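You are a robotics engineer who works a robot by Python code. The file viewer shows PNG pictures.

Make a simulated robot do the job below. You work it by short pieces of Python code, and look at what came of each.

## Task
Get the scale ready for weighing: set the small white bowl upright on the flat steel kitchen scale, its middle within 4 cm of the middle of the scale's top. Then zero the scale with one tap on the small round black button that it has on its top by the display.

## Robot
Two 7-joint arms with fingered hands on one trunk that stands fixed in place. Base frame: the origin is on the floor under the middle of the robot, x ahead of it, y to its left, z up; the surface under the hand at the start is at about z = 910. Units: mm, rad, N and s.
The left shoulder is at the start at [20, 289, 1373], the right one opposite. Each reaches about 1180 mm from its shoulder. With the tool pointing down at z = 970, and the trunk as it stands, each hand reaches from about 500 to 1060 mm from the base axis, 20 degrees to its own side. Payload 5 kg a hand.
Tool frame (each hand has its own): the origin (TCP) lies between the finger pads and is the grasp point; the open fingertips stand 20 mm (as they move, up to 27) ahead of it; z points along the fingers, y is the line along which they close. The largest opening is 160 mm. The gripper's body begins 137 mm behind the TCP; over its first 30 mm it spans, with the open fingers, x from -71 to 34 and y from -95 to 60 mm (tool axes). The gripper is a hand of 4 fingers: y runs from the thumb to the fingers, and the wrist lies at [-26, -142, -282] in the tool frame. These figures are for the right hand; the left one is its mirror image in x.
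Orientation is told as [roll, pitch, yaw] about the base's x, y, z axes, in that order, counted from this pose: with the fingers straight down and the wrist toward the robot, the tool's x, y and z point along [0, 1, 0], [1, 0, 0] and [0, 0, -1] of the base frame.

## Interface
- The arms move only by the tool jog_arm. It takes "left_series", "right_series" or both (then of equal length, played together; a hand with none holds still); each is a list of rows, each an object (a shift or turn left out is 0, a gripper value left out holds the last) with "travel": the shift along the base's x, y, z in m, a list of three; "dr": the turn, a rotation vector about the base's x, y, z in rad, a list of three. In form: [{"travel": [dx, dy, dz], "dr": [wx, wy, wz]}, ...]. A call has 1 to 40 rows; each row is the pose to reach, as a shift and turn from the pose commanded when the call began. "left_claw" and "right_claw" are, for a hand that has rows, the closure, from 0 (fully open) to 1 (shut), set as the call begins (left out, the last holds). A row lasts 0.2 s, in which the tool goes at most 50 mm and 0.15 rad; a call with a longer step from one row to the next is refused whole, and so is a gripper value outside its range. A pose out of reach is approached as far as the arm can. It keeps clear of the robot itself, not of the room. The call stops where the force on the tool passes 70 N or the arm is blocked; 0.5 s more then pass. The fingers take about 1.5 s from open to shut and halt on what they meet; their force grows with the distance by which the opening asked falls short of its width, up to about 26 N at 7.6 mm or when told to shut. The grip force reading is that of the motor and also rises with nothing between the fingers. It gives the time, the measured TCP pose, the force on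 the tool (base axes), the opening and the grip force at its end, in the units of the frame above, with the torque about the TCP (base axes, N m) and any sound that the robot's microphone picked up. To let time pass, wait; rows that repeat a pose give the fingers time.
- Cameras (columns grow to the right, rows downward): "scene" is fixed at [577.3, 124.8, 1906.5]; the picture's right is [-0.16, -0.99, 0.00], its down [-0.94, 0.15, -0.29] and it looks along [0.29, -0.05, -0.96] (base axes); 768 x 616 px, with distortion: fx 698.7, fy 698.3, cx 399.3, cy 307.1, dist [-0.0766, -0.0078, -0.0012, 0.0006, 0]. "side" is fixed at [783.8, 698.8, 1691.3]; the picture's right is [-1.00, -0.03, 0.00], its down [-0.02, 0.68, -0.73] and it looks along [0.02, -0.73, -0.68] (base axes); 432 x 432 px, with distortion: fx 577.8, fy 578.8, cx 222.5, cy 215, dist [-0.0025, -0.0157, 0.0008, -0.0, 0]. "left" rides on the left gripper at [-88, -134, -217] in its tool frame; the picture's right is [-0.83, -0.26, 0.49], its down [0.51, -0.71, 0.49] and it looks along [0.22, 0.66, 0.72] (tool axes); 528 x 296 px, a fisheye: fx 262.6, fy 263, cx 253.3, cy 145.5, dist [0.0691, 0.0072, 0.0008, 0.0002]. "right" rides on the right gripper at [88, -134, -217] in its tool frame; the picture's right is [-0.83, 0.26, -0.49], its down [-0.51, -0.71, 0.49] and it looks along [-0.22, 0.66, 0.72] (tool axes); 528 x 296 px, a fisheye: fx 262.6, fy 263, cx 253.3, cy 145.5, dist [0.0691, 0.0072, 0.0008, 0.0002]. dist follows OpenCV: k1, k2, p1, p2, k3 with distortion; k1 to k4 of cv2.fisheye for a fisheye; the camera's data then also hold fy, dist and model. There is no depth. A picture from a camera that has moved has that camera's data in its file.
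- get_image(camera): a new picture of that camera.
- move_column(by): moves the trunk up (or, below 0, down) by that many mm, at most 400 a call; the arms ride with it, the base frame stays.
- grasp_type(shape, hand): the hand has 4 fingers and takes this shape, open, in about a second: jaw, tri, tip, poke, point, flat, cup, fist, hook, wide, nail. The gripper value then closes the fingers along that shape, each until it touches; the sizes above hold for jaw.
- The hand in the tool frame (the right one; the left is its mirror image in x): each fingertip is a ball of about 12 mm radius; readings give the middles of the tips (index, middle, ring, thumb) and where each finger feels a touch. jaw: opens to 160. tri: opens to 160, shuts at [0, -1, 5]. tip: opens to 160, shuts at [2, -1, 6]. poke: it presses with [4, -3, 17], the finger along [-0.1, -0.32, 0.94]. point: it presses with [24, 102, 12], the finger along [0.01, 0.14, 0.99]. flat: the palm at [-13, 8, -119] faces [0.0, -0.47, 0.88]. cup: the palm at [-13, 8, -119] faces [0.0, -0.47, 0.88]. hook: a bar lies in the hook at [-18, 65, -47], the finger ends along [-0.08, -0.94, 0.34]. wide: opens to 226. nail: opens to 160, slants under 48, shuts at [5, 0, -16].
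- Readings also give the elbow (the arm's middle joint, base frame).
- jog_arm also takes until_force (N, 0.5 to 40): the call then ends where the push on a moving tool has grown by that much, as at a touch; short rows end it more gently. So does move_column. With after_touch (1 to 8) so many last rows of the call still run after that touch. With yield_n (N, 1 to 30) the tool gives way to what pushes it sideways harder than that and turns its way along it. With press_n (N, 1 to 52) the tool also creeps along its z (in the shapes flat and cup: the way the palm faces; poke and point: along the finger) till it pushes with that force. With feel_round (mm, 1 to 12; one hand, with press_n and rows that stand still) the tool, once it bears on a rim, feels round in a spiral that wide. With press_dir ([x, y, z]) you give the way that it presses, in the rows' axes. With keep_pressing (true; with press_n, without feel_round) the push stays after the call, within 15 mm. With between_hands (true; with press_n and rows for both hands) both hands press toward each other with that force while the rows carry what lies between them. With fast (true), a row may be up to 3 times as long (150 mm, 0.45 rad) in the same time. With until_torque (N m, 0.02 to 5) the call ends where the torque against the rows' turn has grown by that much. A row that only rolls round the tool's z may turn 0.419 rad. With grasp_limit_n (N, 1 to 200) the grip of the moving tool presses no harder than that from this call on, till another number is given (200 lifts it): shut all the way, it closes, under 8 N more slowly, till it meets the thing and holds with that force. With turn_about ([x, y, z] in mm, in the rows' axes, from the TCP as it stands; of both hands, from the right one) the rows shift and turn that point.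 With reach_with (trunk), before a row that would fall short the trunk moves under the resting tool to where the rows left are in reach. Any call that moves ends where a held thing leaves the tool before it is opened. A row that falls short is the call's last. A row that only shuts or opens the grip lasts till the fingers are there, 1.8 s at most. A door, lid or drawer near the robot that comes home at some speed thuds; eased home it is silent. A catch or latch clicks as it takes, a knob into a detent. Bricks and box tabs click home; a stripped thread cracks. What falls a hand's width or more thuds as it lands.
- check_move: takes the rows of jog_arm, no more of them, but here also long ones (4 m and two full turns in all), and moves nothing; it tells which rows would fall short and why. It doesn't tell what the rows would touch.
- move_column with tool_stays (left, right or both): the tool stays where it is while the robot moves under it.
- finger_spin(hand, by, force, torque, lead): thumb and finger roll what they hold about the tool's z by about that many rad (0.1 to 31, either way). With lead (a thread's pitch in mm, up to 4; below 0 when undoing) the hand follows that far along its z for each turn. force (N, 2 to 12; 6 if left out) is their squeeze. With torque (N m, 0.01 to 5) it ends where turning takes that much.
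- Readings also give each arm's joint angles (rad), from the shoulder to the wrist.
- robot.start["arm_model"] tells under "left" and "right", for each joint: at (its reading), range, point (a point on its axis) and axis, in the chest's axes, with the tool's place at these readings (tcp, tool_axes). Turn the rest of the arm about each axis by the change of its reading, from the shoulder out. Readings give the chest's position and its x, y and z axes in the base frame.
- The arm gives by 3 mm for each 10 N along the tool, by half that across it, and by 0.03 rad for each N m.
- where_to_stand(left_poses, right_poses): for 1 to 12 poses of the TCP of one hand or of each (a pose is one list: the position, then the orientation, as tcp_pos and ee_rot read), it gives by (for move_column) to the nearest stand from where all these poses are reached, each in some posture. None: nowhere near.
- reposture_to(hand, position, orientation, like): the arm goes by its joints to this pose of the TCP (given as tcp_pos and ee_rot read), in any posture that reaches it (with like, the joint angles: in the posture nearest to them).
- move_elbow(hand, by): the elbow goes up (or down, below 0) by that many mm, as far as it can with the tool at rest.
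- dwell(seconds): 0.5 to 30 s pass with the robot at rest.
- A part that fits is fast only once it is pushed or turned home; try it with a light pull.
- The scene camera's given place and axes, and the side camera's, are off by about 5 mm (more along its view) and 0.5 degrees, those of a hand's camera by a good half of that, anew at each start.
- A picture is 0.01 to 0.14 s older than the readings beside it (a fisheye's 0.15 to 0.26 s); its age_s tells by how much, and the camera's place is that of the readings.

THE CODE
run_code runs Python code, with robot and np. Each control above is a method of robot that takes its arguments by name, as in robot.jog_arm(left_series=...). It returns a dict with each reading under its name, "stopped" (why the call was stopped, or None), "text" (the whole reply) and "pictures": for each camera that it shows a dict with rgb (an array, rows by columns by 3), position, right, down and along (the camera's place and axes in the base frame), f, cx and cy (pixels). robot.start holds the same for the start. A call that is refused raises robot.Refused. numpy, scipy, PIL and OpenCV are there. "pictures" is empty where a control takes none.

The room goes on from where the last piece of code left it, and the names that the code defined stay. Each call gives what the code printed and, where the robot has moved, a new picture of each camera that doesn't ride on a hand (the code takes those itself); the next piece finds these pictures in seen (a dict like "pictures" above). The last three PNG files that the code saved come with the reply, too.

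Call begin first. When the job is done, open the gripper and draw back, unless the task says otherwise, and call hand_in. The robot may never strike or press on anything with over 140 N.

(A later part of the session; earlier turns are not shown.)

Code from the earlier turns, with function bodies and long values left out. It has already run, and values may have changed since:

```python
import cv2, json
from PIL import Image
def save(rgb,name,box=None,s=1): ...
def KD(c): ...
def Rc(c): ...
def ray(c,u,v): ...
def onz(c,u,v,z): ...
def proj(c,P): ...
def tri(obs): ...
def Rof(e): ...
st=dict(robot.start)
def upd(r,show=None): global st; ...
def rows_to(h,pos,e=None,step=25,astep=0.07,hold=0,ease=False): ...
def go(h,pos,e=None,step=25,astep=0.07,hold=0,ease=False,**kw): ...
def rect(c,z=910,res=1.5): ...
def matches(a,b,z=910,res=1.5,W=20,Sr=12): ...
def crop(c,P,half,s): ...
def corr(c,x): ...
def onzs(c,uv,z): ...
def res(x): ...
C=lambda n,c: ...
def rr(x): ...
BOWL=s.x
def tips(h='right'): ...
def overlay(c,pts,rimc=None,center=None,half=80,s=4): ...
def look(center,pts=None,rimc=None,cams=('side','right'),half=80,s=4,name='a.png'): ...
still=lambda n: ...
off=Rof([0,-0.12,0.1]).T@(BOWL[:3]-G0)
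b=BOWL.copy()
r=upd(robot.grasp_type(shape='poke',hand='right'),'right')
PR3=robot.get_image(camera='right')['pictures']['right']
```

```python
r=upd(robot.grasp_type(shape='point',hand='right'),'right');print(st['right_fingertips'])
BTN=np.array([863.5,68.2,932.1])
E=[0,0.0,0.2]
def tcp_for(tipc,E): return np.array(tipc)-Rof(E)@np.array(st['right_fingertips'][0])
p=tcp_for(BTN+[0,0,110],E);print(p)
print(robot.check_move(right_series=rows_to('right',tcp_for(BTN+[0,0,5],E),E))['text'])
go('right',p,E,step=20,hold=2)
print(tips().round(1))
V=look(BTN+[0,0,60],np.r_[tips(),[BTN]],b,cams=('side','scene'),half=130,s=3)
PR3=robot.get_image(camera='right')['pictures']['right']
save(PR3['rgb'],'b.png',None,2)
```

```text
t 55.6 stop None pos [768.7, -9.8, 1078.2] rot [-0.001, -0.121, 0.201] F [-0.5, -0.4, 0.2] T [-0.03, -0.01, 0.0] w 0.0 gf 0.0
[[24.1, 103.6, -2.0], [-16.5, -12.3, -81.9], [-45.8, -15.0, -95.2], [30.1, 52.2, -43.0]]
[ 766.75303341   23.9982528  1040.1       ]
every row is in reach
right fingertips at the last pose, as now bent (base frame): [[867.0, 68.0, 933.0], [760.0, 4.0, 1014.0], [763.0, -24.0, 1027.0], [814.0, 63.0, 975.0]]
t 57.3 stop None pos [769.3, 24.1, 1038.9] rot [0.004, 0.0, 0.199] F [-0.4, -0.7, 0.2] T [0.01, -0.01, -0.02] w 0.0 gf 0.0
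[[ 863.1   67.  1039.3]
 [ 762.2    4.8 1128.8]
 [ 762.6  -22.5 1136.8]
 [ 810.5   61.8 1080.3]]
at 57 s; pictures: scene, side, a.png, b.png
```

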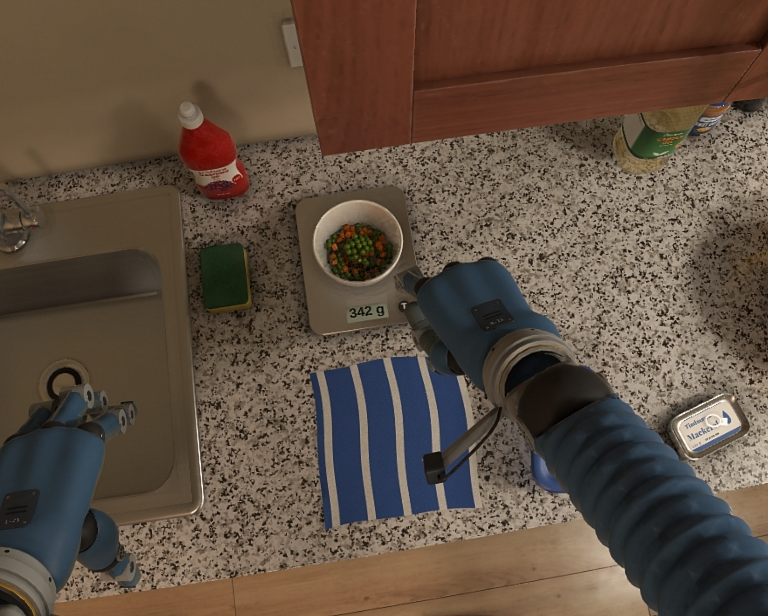

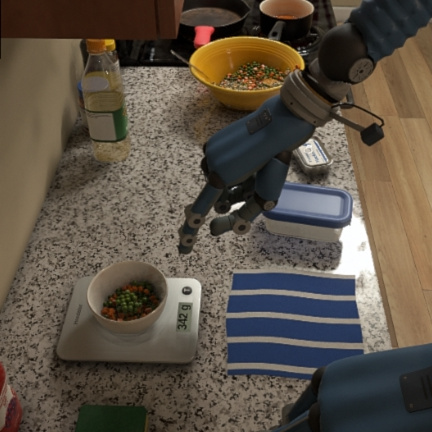

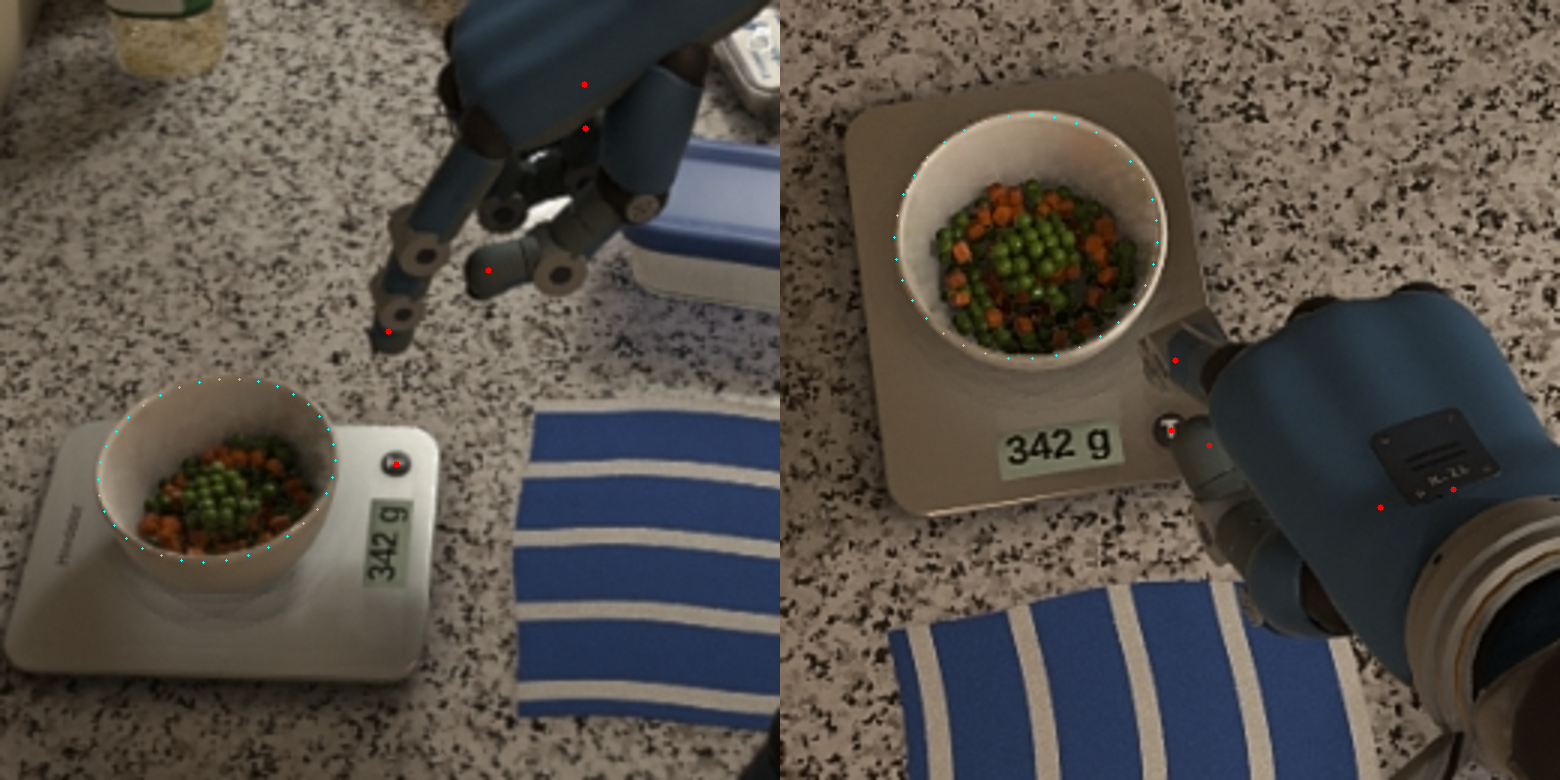

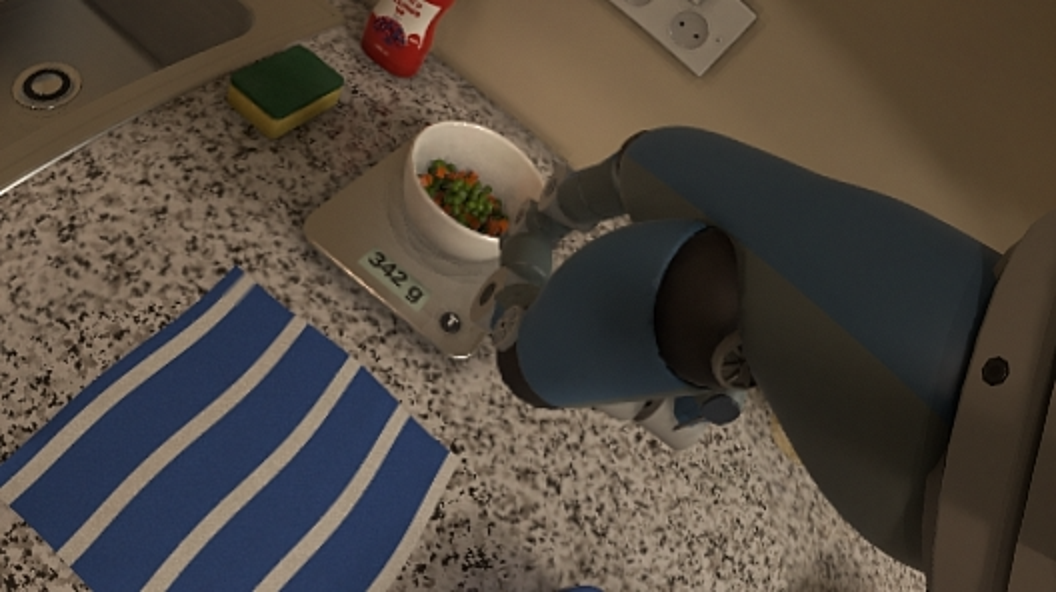

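```python
print(st['right_fingertips'][0])
go('right',tcp_for(BTN+[0,0,22],E),E,step=12,hold=2,until_force=3)
print(tips().round(1),st['right_fingertips'][0])
V=look(BTN+[0,0,15],np.r_[tips()[:1],[BTN]],None,cams=('side','scene','left','right'),half=30,s=7)
```

```text
[23.5, 100.4, -0.3]
t 61.8 stop None pos [770.3, 25.2, 953.8] rot [0.004, 0.0, 0.199] F [-0.7, -0.2, -0.4] T [-0.02, -0.03, -0.01] w 0.0 gf 0.0
[[ 864.1   68.1  954.2]
 [ 763.2    5.9 1043.7]
 [ 763.6  -21.4 1051.7]
 [ 811.5   62.9  995.2]] [23.5, 100.4, -0.3]
at 62 s; pictures: scene, side, a.png
```

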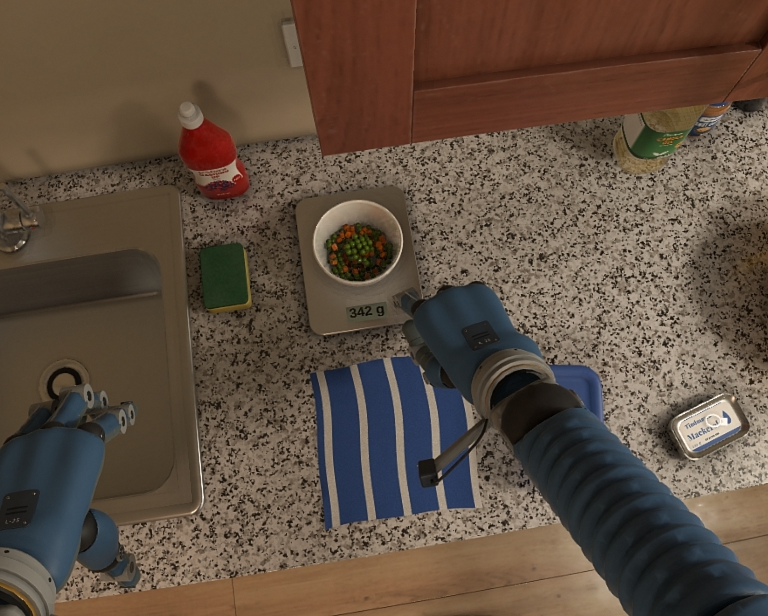

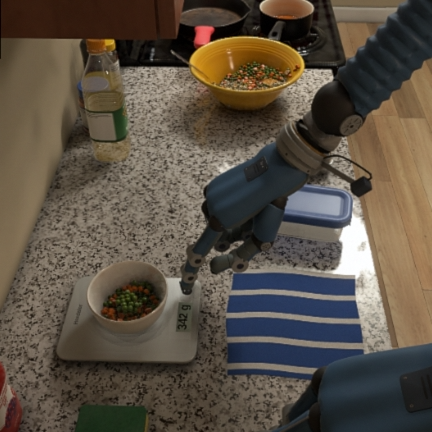

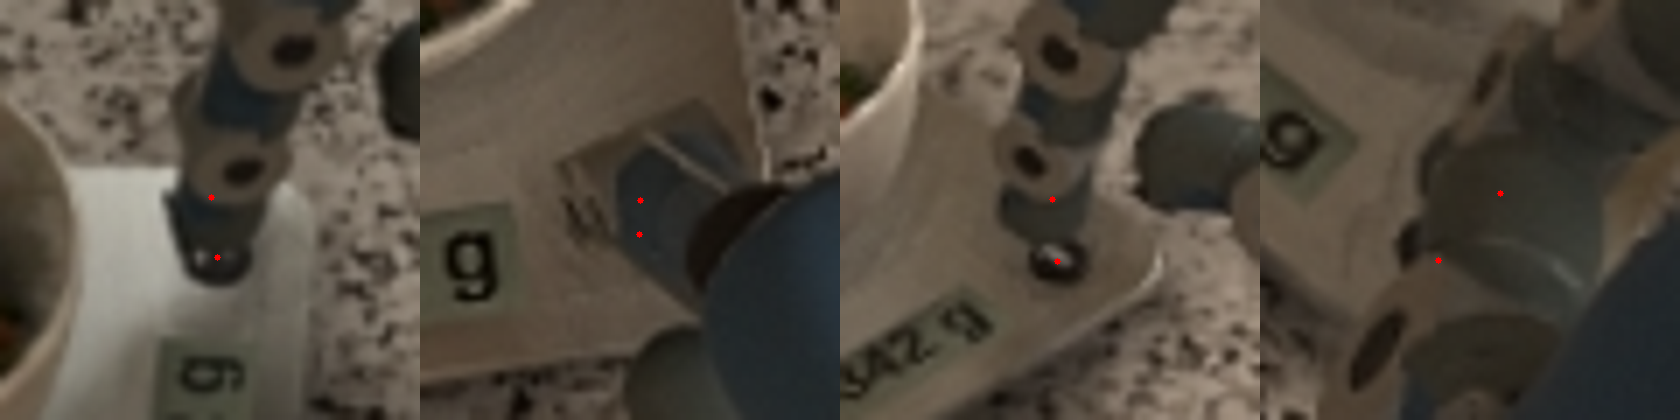

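```python
r=upd(robot.jog_arm(right_series=[{'travel':[-0.001,-0.0015,-0.003]}]*4),'right');print(tips()[0].round(1))
rows=[{'travel':[0,0,-z/1000]} for z in np.arange(1,15)*1.0]+[{'travel':[0,0,z/1000]} for z in (2,12,22)]
r=upd(robot.jog_arm(right_series=rows,until_force=3.5,after_touch=3),'right')
print([l for l in r['text'].split('\n') if not l.startswith('left')])
V=look([900,110,940],None,None,cams=('side','scene'),half=80,s=4,name='a.png')
r=upd(robot.dwell(seconds=2),'right')
V=look([900,110,940],None,None,cams=('side','scene'),half=80,s=4,name='b.png')
```

```text
t 62.7 stop None pos [768.9, 24.6, 950.3] rot [0.004, 0.0, 0.199] F [-0.4, 0.5, -0.6] T [0.01, 0.02, 0.0] w 0.0 gf 0.1
[862.7  67.5 950.7]
t 67.4 stop None pos [770.1, 23.3, 956.1] rot [-0.001, -0.002, 0.201] F [-0.5, 0.3, -0.5] T [0.0, -0.01, -0.01] w 0.0 gf 0.1
['t: 67.4', 'right_tcp_pos: [770.1, 23.3, 956.1]', 'right_ee_rot: [-0.001, -0.002, 0.201]', 'right_contact_force: [-0.5, 0.3, -0.5]', 'right_wrist_torque: [0.0, -0.01, -0.01]', 'right_grip_width: 0.0', 'right_grip_force: 0.1', 'right_shape: point', 'right_fingertips: [[23.5, 100.4, -0.3], [-17.2, -10.8, -90.0], [-44.0, -15.8, -98.1], [29.0, 47.8, -41.3]]', 'right_joint angles: [2.318, -0.393, 0.169, 1.571, -0.379, -0.051, 0.621]', 'right_elbow: [345.6, -117.5, 1541.5]', "right joints allow a turn about the tool's z of: [0.0, -1.745]", 'a touch in row 15; it went on from row 16', 'trunk travel left (down, up): [-287.0, 403.0]', 'chest position: [8.4, 3.8, 1284.1]', 'chest axes: [[1.0, 0.0, -0.0075], [0.0, 1.0, -0.003], [0.0075, 0.003, 1.0]]', 'heard: click']
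t 69.4 stop None pos [770.0, 23.2, 956.3] rot [0.001, -0.002, 0.201] F [0.5, -0.8, -0.2] T [0.0, 0.0, -0.01] w 0.0 gf 0.1
at 69 s; pictures: scene, side, a.png, b.png
```

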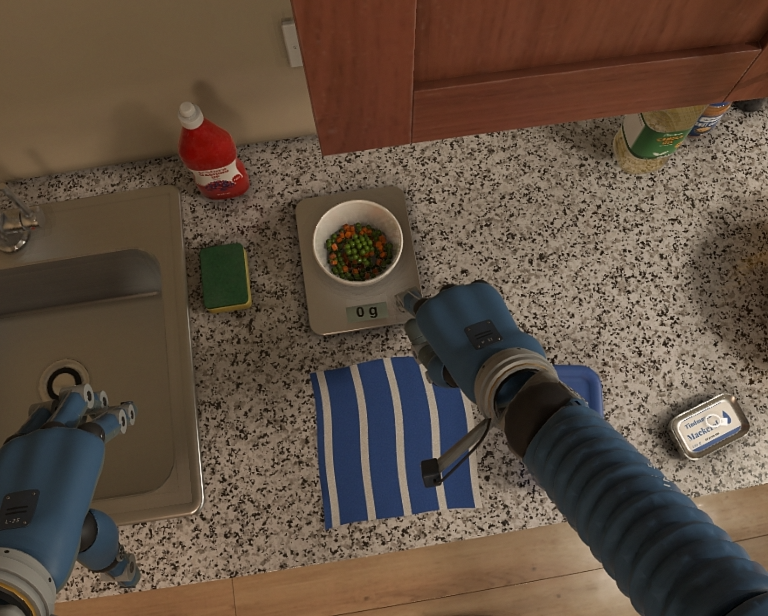

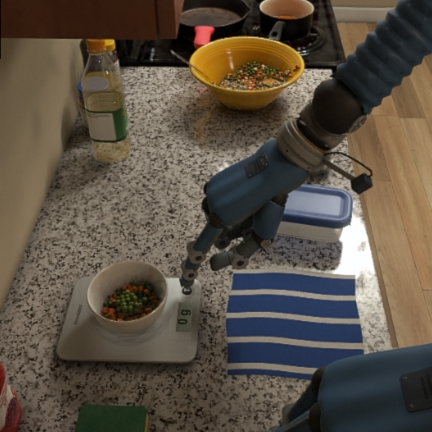

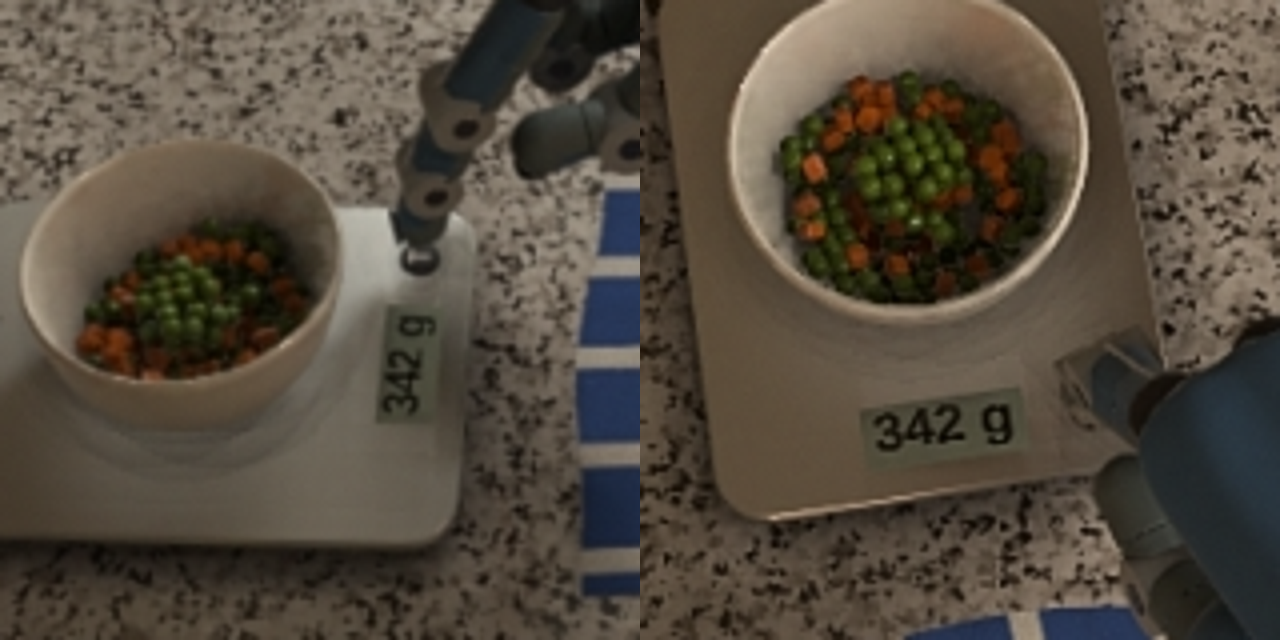

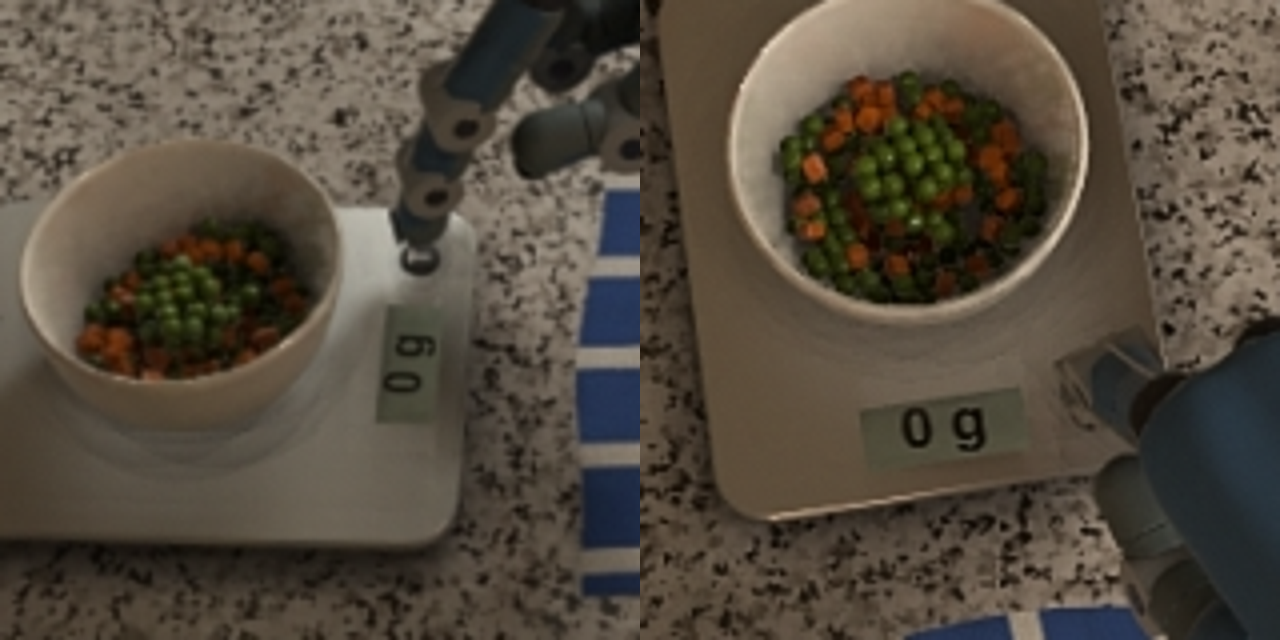

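```python
go('right',[760,15,1060],[0,0,0.2],step=20)
go('right',[650,-200,1120],[0,0,0.0],step=30)
r=upd(robot.grasp_type(shape='jaw',hand='right'),'right')
r=upd(robot.jog_arm(right_series=still(2),right_claw=0.0,grasp_limit_n=200),'right')
r=upd(robot.dwell(seconds=3),'right')
SF=C('scene',robot.get_image(camera='scene')['pictures']['scene'])
X0,X1,Y0,Y1=820,1090,0,250
a=rect(SF,993,0.5).copy()
cv2.circle(a,(int((250-123)*2),int((1090-949.5)*2)),4,(255,0,0),-1);cv2.circle(a,(int((250-123)*2),int((1090-949.5)*2)),124,(0,255,255),1)
im=Image.new('RGB',(1000,540));im.paste(Image.fromarray(a),(0,0));im.paste(Image.fromarray(rect(SF,929,0.5)),(500,0));im.save('a.png')
```

```text
t 71.2 stop None pos [759.2, 15.6, 1060.9] rot [-0.001, -0.003, 0.201] F [0.4, 0.3, 0.1] T [-0.05, 0.03, 0.01] w 0.0 gf 0.0
t 74.3 stop None pos [649.7, -201.3, 1121.0] rot [-0.002, 0.003, -0.001] F [0.1, 0.5, 0.9] T [-0.02, -0.04, 0.03] w 0.0 gf 0.0
t 75.2 stop None pos [649.7, -201.5, 1121.0] rot [-0.002, 0.003, 0.001] F [0.5, -0.2, -0.4] T [-0.01, 0.0, 0.05] w 149.7 gf 0.2
t 76.3 stop None pos [649.4, -201.4, 1121.0] rot [-0.002, 0.003, -0.001] F [0.1, -0.1, 0.3] T [0.0, 0.04, -0.01] w 152.0 gf 0.0
t 79.3 stop None pos [649.3, -201.2, 1119.7] rot [-0.002, 0.003, -0.001] F [0.3, -1.1, -1.0] T [0.01, -0.01, 0.02] w 152.0 gf 0.0
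at 79 s; pictures: scene, side, a.png
```

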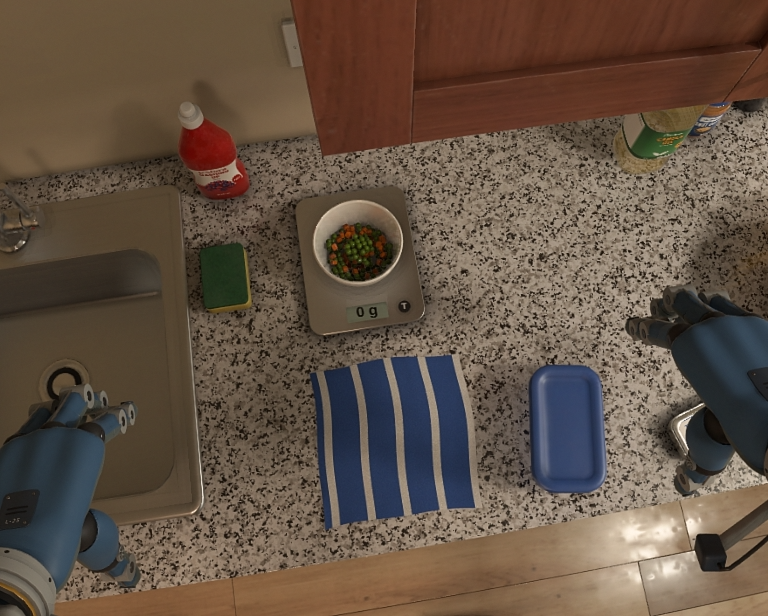

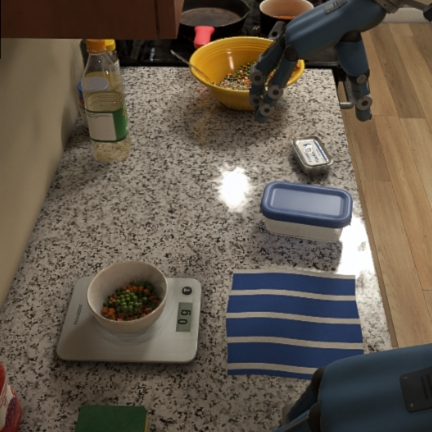

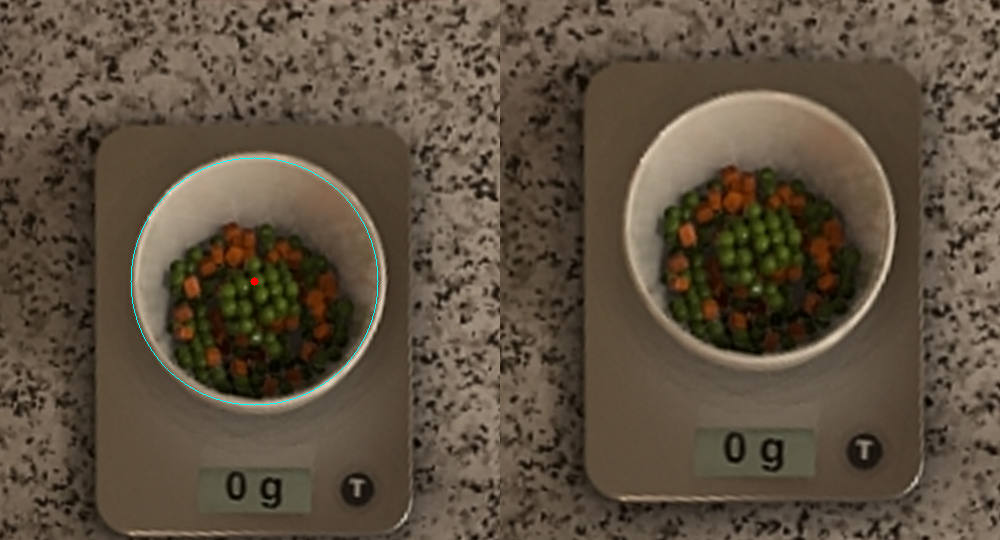

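Request:
hand_in()

```text
Handed in.
```

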